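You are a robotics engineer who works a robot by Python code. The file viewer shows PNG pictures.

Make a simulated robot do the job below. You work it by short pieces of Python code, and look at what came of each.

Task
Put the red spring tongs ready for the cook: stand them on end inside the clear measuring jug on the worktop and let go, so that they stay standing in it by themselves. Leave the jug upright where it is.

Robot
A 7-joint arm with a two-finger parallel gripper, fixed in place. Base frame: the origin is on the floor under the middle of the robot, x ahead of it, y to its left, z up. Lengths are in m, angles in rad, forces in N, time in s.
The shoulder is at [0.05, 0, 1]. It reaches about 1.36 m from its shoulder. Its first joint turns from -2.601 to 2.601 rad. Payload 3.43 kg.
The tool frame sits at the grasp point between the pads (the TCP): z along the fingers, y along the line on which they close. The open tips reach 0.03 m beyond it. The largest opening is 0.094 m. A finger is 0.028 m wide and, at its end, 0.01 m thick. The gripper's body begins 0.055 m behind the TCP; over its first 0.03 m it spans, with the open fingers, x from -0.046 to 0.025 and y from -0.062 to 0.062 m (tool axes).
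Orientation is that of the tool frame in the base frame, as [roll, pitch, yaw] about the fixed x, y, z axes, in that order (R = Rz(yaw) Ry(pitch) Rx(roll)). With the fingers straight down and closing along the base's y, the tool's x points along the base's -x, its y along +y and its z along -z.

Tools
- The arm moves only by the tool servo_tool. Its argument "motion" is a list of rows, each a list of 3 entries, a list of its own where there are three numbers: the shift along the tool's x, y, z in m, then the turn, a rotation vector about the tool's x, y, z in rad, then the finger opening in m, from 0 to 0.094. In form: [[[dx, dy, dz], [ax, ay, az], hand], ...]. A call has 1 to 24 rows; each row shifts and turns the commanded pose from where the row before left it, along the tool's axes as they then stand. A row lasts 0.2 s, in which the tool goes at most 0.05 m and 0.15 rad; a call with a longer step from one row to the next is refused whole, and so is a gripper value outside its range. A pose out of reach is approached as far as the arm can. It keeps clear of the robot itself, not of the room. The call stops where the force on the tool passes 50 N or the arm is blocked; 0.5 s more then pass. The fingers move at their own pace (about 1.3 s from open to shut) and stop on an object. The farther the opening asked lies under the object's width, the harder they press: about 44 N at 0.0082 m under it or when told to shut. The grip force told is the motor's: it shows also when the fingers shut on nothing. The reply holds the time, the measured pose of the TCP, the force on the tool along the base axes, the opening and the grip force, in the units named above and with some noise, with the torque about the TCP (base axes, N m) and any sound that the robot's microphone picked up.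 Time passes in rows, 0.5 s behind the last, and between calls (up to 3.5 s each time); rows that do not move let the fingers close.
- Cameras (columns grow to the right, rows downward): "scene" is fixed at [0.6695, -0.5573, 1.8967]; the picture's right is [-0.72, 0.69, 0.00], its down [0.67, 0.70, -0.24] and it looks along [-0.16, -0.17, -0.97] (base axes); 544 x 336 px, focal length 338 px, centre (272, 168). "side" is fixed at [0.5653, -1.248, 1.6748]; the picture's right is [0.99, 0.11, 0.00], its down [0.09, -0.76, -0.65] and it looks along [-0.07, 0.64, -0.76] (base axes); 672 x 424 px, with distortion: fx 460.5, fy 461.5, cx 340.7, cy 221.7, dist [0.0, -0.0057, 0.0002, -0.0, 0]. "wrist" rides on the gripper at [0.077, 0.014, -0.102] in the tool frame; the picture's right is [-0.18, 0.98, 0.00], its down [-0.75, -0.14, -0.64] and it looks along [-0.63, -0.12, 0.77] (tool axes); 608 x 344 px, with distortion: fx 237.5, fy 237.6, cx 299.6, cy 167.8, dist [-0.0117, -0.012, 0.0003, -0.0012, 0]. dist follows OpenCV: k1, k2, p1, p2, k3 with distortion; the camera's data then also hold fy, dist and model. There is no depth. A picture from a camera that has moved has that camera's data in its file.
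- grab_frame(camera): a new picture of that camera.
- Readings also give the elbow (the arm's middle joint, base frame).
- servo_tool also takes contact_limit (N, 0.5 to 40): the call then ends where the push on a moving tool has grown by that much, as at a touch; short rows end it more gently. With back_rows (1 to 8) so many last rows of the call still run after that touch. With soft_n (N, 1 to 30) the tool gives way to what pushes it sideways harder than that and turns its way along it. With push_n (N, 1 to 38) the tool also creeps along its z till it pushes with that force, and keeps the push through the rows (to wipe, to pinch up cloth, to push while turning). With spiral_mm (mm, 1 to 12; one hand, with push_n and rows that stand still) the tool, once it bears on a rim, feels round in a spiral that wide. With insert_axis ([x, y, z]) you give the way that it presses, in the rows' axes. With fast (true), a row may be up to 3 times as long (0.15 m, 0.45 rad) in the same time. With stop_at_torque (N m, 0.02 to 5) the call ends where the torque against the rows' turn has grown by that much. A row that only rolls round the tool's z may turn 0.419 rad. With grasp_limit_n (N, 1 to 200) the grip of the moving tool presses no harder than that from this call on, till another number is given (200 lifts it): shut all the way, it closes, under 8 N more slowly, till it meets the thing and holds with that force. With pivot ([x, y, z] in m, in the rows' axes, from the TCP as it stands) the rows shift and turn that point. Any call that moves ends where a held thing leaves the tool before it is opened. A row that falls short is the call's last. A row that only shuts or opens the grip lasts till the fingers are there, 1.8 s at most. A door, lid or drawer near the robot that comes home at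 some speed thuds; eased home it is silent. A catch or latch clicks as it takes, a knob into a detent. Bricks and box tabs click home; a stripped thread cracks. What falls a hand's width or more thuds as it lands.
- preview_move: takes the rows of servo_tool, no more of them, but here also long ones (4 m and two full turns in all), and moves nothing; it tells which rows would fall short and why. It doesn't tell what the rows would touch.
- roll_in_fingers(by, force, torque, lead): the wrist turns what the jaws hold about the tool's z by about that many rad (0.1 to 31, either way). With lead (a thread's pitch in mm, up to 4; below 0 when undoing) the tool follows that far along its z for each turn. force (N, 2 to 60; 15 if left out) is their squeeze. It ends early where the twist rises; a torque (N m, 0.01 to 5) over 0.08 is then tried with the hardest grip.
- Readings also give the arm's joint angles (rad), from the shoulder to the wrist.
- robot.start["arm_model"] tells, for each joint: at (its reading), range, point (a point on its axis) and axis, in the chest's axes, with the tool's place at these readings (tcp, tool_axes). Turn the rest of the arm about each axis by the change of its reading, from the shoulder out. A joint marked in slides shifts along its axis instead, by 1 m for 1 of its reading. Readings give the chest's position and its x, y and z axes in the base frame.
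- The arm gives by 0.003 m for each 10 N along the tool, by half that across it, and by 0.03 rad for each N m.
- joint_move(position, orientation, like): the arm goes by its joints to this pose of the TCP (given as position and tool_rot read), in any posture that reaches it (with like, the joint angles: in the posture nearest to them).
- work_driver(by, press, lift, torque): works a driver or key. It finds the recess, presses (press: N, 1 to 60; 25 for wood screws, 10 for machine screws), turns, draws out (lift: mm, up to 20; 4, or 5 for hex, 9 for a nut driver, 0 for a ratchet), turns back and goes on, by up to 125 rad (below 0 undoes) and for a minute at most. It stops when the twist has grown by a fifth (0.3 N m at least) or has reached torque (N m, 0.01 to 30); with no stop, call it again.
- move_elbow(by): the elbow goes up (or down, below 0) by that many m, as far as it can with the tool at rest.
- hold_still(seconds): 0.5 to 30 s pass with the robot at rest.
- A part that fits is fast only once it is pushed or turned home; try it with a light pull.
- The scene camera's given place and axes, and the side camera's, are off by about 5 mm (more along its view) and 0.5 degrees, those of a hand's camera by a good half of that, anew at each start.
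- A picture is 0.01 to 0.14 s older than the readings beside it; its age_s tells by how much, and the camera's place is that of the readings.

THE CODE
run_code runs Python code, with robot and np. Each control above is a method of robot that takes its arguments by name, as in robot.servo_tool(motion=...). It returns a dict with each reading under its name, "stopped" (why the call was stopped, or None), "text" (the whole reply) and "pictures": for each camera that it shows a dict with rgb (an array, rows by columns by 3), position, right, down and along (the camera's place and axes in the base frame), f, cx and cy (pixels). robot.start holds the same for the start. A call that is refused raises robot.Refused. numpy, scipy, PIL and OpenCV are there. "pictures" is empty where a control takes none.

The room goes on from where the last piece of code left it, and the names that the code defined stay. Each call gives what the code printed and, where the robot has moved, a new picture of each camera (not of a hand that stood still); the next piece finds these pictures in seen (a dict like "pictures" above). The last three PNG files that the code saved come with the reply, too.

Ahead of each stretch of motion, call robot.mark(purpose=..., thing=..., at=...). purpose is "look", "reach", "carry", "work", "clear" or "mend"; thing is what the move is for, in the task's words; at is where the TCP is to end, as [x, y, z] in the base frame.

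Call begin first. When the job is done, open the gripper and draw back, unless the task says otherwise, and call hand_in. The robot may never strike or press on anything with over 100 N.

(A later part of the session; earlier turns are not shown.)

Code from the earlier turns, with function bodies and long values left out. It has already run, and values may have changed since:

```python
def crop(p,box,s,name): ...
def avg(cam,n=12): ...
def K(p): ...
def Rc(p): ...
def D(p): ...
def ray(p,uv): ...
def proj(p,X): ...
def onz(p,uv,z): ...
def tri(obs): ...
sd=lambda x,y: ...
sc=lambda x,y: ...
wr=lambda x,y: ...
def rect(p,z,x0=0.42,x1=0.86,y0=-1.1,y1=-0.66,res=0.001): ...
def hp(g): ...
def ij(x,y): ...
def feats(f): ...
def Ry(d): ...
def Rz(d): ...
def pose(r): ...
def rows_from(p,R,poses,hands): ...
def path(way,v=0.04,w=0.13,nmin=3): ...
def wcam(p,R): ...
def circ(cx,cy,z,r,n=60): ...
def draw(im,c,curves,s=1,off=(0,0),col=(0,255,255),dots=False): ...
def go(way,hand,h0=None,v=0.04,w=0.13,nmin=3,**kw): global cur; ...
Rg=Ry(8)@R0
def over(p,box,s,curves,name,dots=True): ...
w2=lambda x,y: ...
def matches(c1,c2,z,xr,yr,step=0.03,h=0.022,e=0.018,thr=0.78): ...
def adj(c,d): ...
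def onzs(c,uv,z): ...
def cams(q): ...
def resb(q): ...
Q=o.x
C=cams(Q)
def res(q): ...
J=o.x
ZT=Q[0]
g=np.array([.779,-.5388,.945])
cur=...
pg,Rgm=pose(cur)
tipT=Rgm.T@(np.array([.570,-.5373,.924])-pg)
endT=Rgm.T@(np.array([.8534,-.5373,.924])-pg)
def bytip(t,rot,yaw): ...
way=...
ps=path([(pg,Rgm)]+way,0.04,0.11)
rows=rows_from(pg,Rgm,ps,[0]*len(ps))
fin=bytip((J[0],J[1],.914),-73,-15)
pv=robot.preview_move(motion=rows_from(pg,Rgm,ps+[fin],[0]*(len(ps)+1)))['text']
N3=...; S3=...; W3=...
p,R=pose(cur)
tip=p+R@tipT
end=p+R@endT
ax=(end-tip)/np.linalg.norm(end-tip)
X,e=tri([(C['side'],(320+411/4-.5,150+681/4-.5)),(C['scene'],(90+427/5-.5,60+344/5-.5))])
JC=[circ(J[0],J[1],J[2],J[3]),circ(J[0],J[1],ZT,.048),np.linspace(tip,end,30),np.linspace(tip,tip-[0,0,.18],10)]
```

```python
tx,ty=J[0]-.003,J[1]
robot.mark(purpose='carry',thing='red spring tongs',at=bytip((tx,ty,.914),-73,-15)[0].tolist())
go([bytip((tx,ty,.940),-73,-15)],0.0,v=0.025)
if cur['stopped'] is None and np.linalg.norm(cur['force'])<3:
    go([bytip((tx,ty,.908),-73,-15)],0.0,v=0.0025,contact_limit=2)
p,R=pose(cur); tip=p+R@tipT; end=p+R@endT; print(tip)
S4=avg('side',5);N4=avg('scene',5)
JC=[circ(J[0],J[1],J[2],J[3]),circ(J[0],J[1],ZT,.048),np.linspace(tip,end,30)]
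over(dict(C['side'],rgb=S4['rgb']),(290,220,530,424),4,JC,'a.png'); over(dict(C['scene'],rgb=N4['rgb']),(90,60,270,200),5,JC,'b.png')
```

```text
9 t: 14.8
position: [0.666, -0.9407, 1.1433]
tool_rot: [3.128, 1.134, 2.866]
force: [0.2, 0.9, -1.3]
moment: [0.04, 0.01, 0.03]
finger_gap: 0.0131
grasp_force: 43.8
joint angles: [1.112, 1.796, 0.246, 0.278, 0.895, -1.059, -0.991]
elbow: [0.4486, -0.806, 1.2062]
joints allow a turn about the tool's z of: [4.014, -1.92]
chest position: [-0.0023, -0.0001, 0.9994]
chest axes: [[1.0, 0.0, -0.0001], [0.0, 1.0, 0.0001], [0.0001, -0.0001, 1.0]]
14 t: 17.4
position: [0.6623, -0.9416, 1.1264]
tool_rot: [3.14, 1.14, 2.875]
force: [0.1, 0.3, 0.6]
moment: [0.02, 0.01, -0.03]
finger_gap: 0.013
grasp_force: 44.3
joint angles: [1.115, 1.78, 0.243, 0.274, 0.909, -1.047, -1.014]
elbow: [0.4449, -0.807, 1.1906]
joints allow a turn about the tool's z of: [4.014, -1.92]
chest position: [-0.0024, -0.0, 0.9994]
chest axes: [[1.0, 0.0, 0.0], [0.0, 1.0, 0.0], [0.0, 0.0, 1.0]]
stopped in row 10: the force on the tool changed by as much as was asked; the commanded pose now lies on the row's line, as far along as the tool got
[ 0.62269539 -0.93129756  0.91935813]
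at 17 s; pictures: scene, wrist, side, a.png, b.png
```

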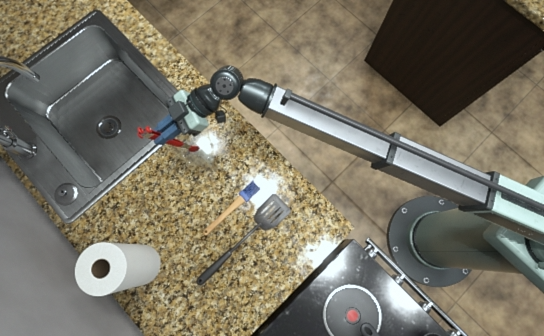

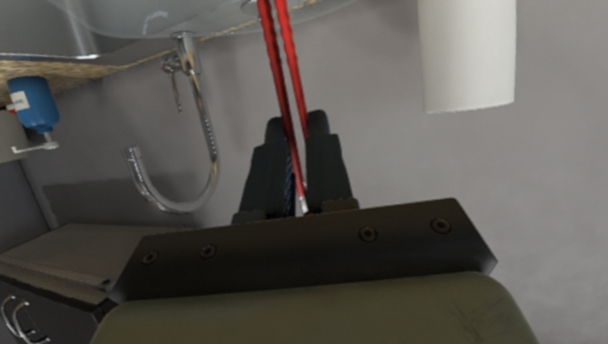

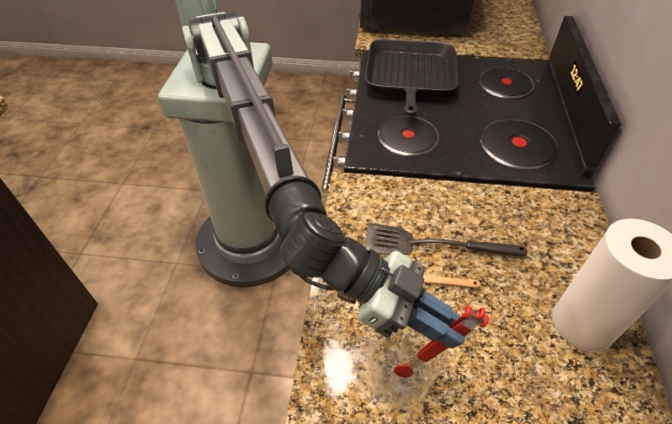

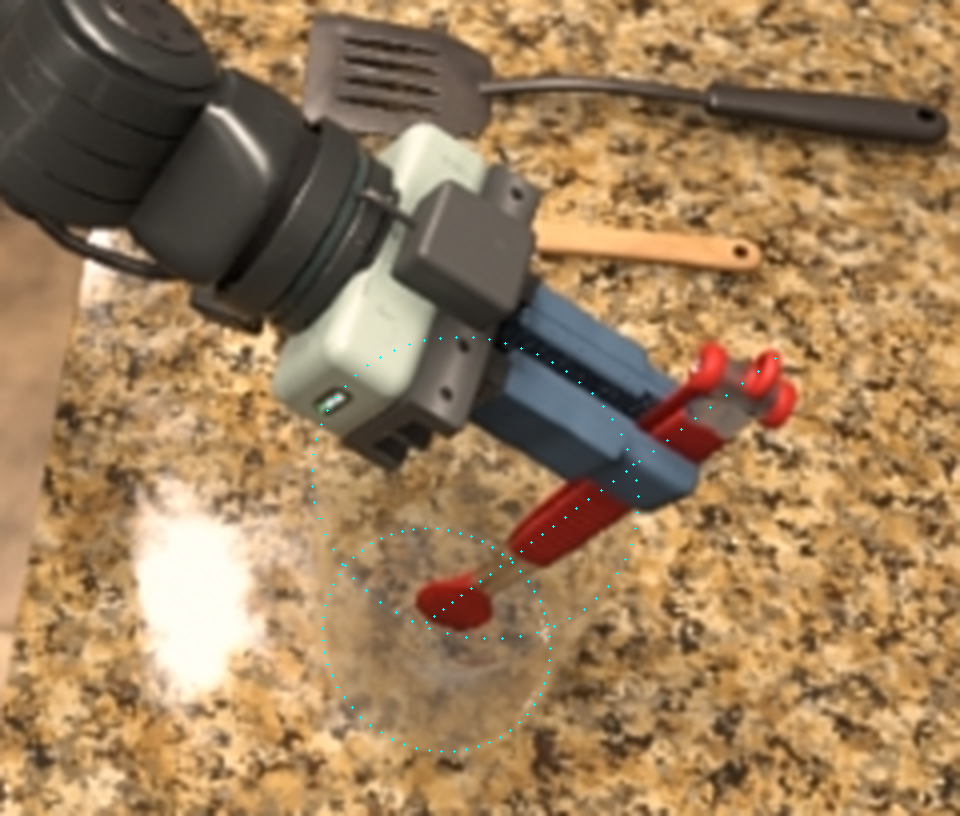

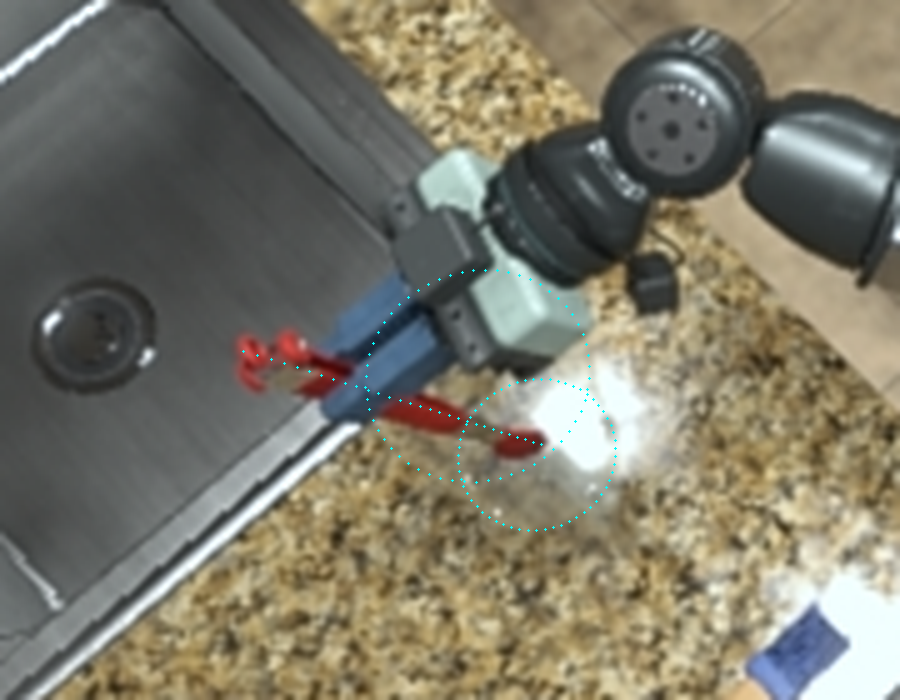

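```python
W4=avg('wrist',8); c=adj(W4,Q[13:19])
rim=circ(J[0],J[1],J[2],J[3],90); rim=rim[rim[:,0]>J[0]-.01]
over(c,(60,0,440,150),3,[rim],'a.png'); crop(W4,(60,0,440,150),3,'b.png')
ax=(end-tip)/np.linalg.norm(end-tip); x=tip+ax*(J[2]-tip[2])/ax[2]; print(x,np.hypot(*(x[:2]-J[:2])))
```

```text
[ 0.66228058 -0.9417491   1.05418913] 0.035711588915194
at 17 s; pictures: a.png, b.png
```

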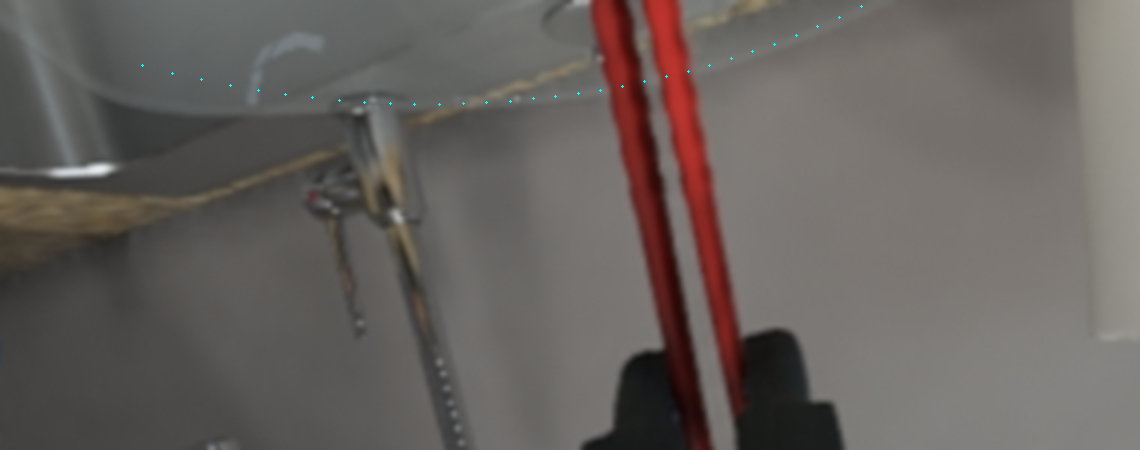

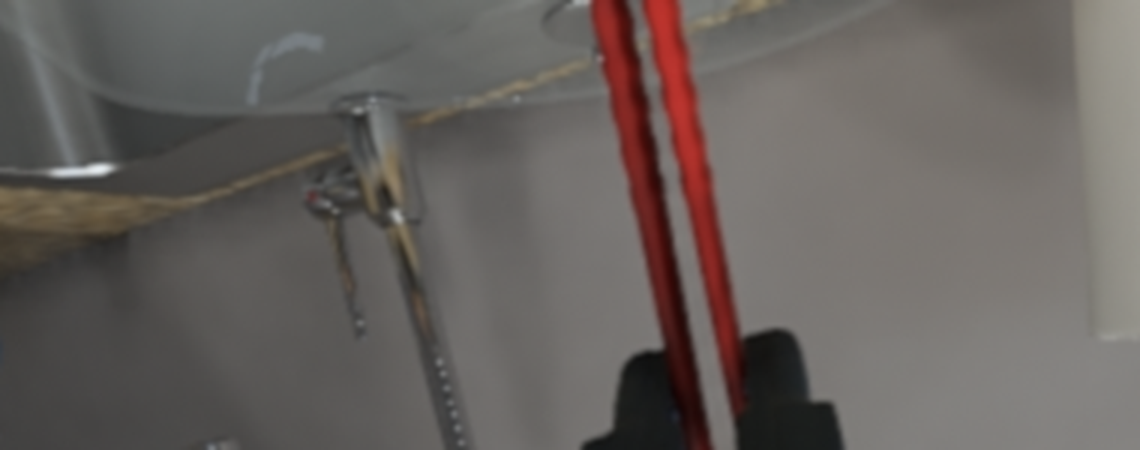

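```python
p,R=pose(cur); back=p-0.15*R[:,2]+np.array([0,0,.02])
robot.mark(purpose='clear',thing='red spring tongs',at=back.tolist())
cur=robot.servo_tool(motion=[[[0,0,0],[0,0,0],h] for h in (0.018,0.025,0.032,0.07)]); print(cur['text'])
S5=avg('side',4);N5=avg('scene',4)
JC=[circ(J[0],J[1],J[2],J[3]),circ(J[0],J[1],ZT,.048)]
over(dict(C['side'],rgb=S5['rgb']),(290,220,530,424),4,JC,'a.png'); over(dict(C['scene'],rgb=N5['rgb']),(90,60,270,200),5,JC,'b.png')
```

```text
t: 19.6
position: [0.6629, -0.9412, 1.1266]
tool_rot: [3.135, 1.139, 2.87]
force: [0.2, 0.1, -0.7]
mean force: [-0.07, 0.02, 0.01]
moment: [0.01, 0.02, 0.0]
finger_gap: 0.0696
grasp_force: 0.0
joint angles: [1.115, 1.778, 0.243, 0.274, 0.909, -1.049, -1.012]
elbow: [0.4442, -0.8091, 1.1906]
joints allow a turn about the tool's z of: [4.014, -1.92]
chest position: [-0.0024, -0.0, 0.9994]
chest axes: [[1.0, 0.0, 0.0], [0.0, 1.0, 0.0], [0.0, 0.0, 1.0]]
at 20 s; pictures: scene, wrist, side, a.png, b.png
```

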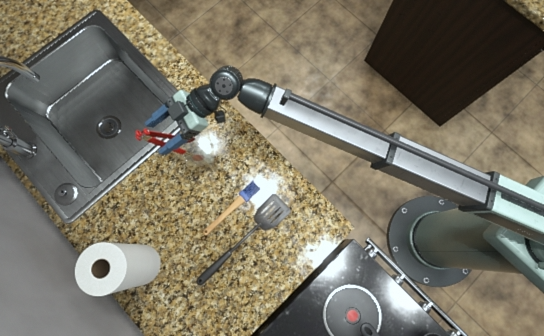

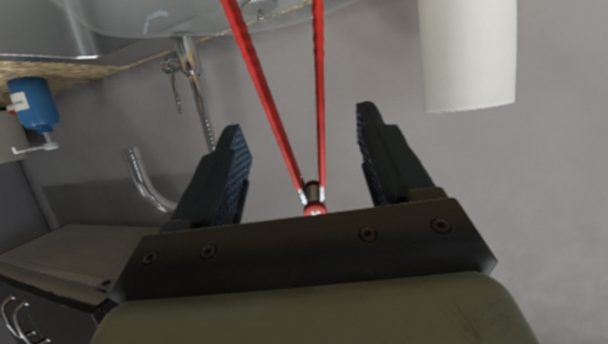

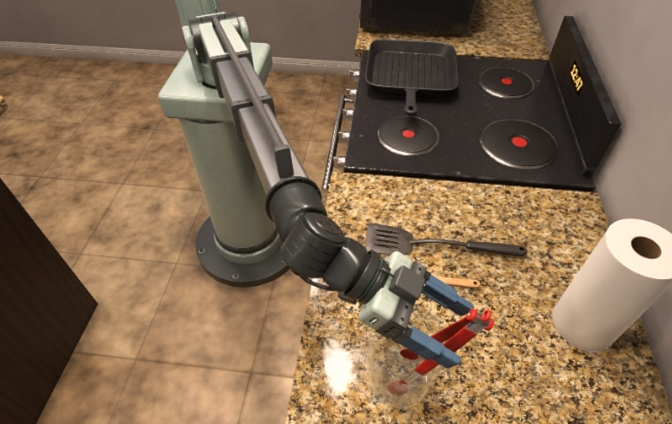

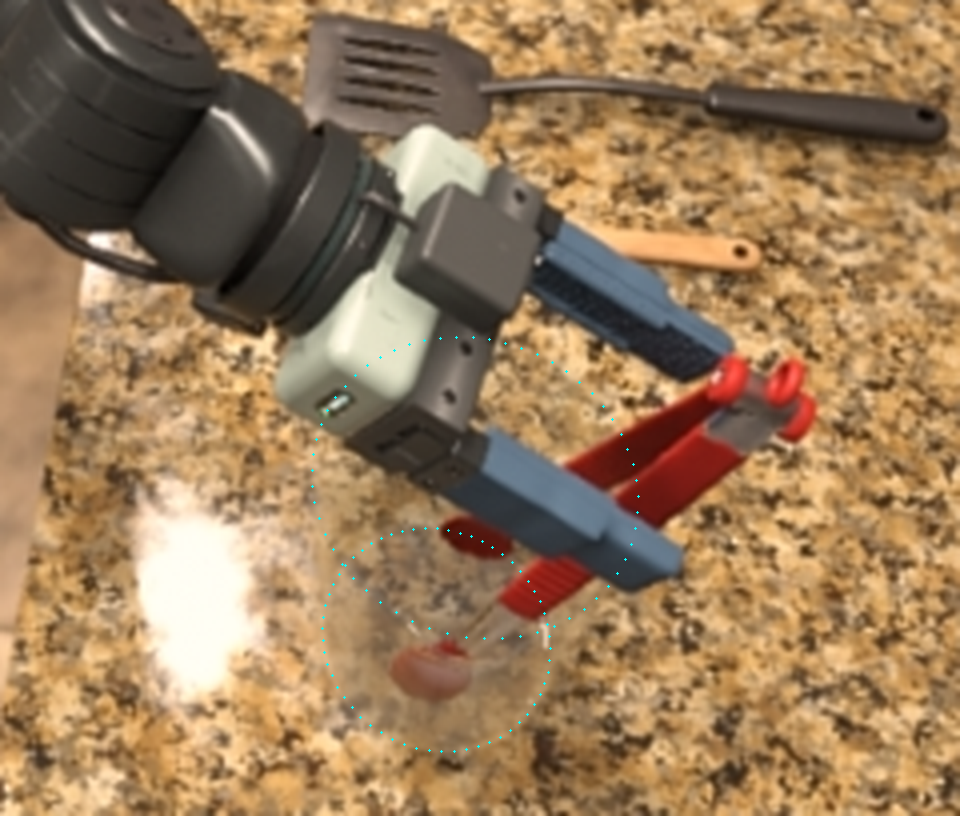

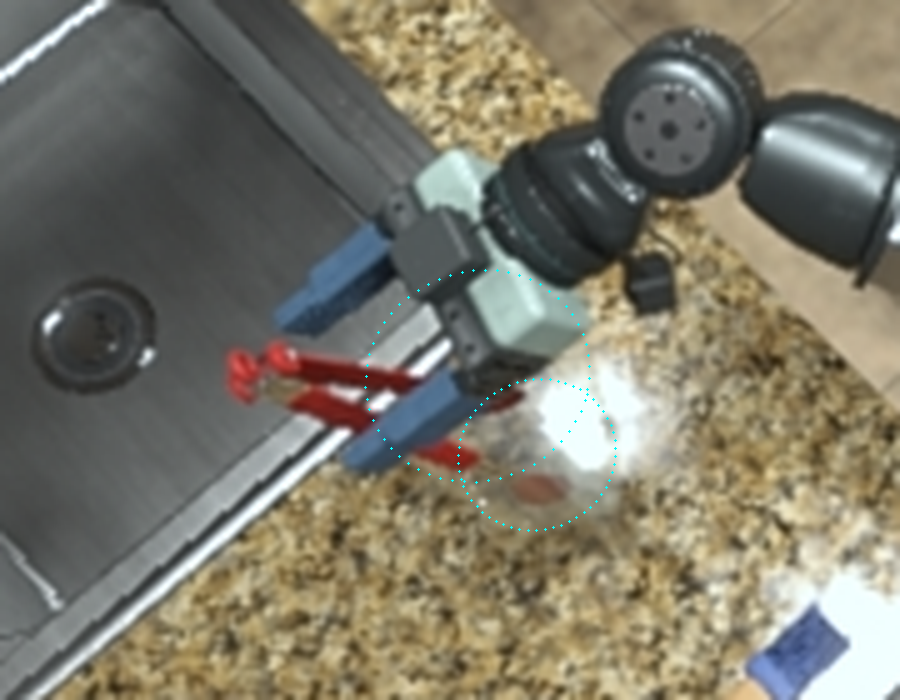

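```python
robot.mark(purpose='clear',thing='red spring tongs',at=back.tolist())
go([(back,R)],0.094,v=0.03)
robot.hold_still(seconds=2)
S6=avg('side',6);N6=avg('scene',6);W6=avg('wrist',4)
over(dict(C['side'],rgb=S6['rgb']),(290,220,530,424),4,JC,'a.png'); over(dict(C['scene'],rgb=N6['rgb']),(90,60,270,200),5,JC,'b.png')
print(tri([(C['side'],(290+786/4-.5,220+381/4-.5)),(C['scene'],(90+239/5-.5,60+364/5-.5))]))
```

```text
8 t: 21.5
position: [0.5311, -0.908, 1.2111]
tool_rot: [3.135, 1.139, 2.868]
force: [0.8, -0.4, 0.2]
moment: [-0.01, 0.02, 0.01]
finger_gap: 0.0936
grasp_force: 0.1
joint angles: [1.229, 1.883, 0.215, 0.246, 0.93, -1.197, -0.995]
elbow: [0.3233, -0.7724, 1.2651]
joints allow a turn about the tool's z of: [4.014, -1.92]
chest position: [-0.0024, -0.0, 0.9994]
chest axes: [[1.0, 0.0, 0.0], [0.0, 1.0, 0.0], [0.0, 0.0, 1.0]]
(array([ 0.7078, -0.954 ,  1.1813]), [0.0003, 0.0003])
at 24 s; pictures: scene, wrist, side, a.png, b.png
```

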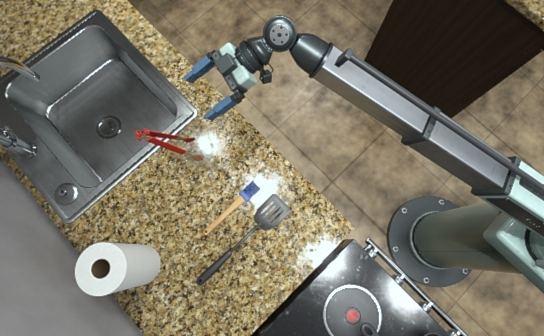

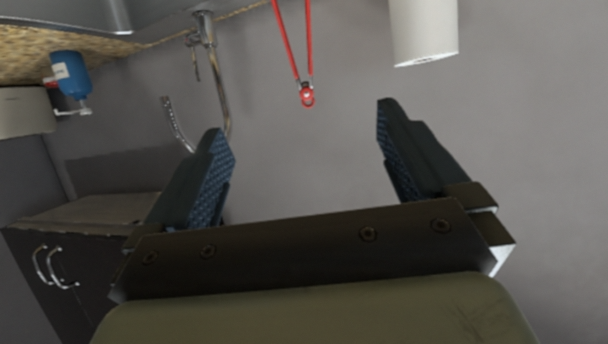

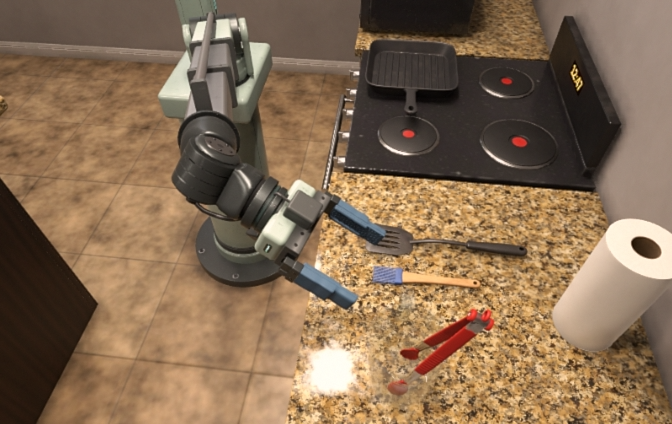

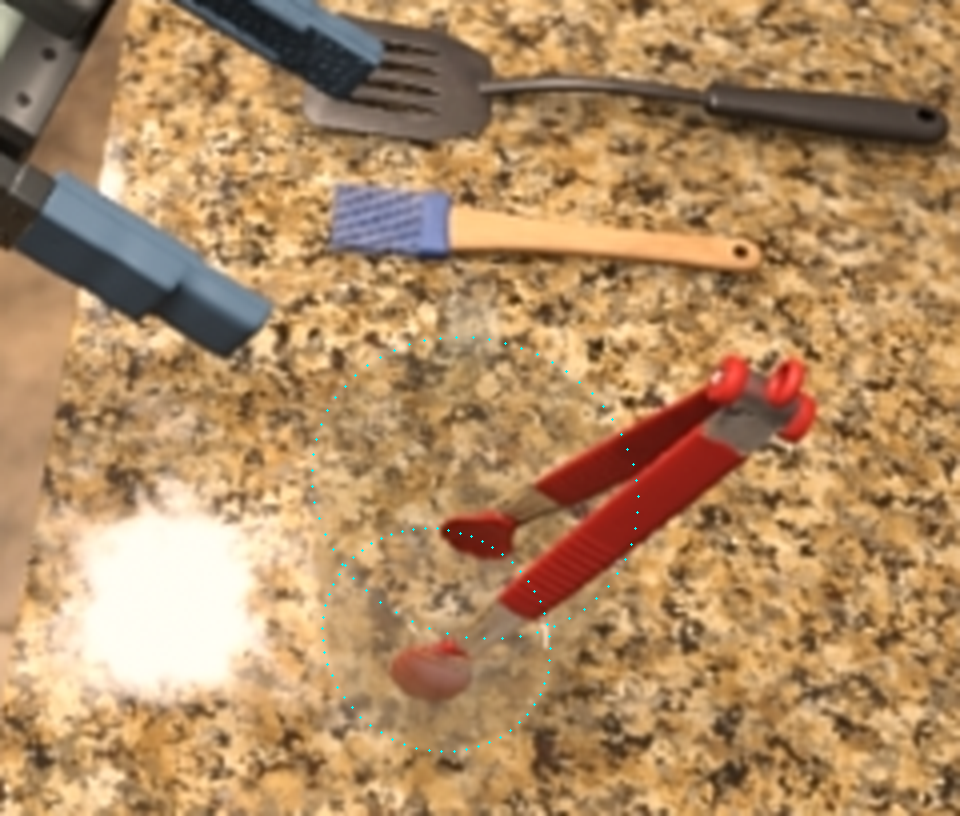

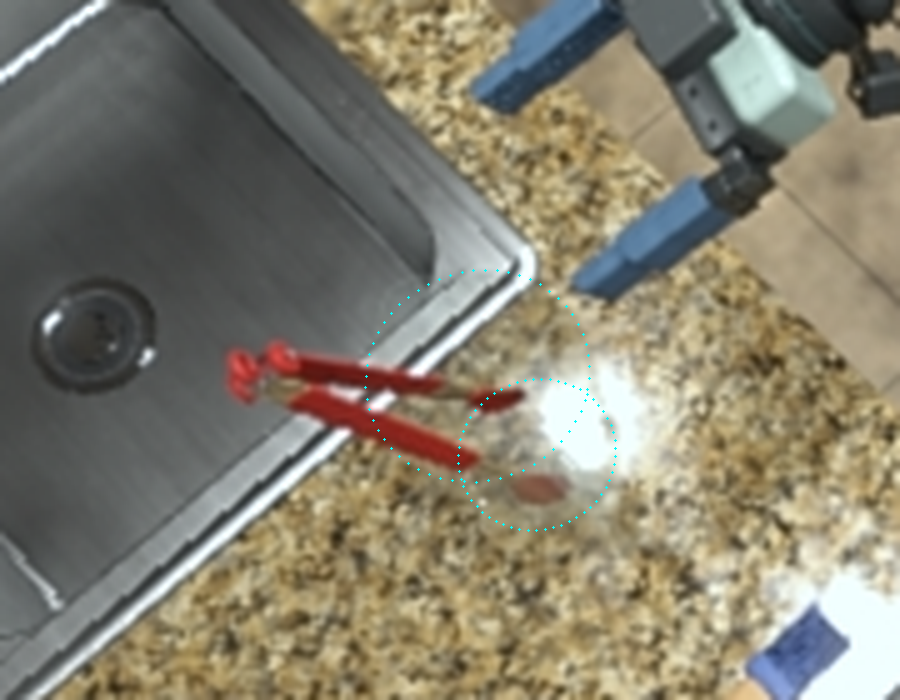

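Request:
hand_in()

```text
Handed in.
```

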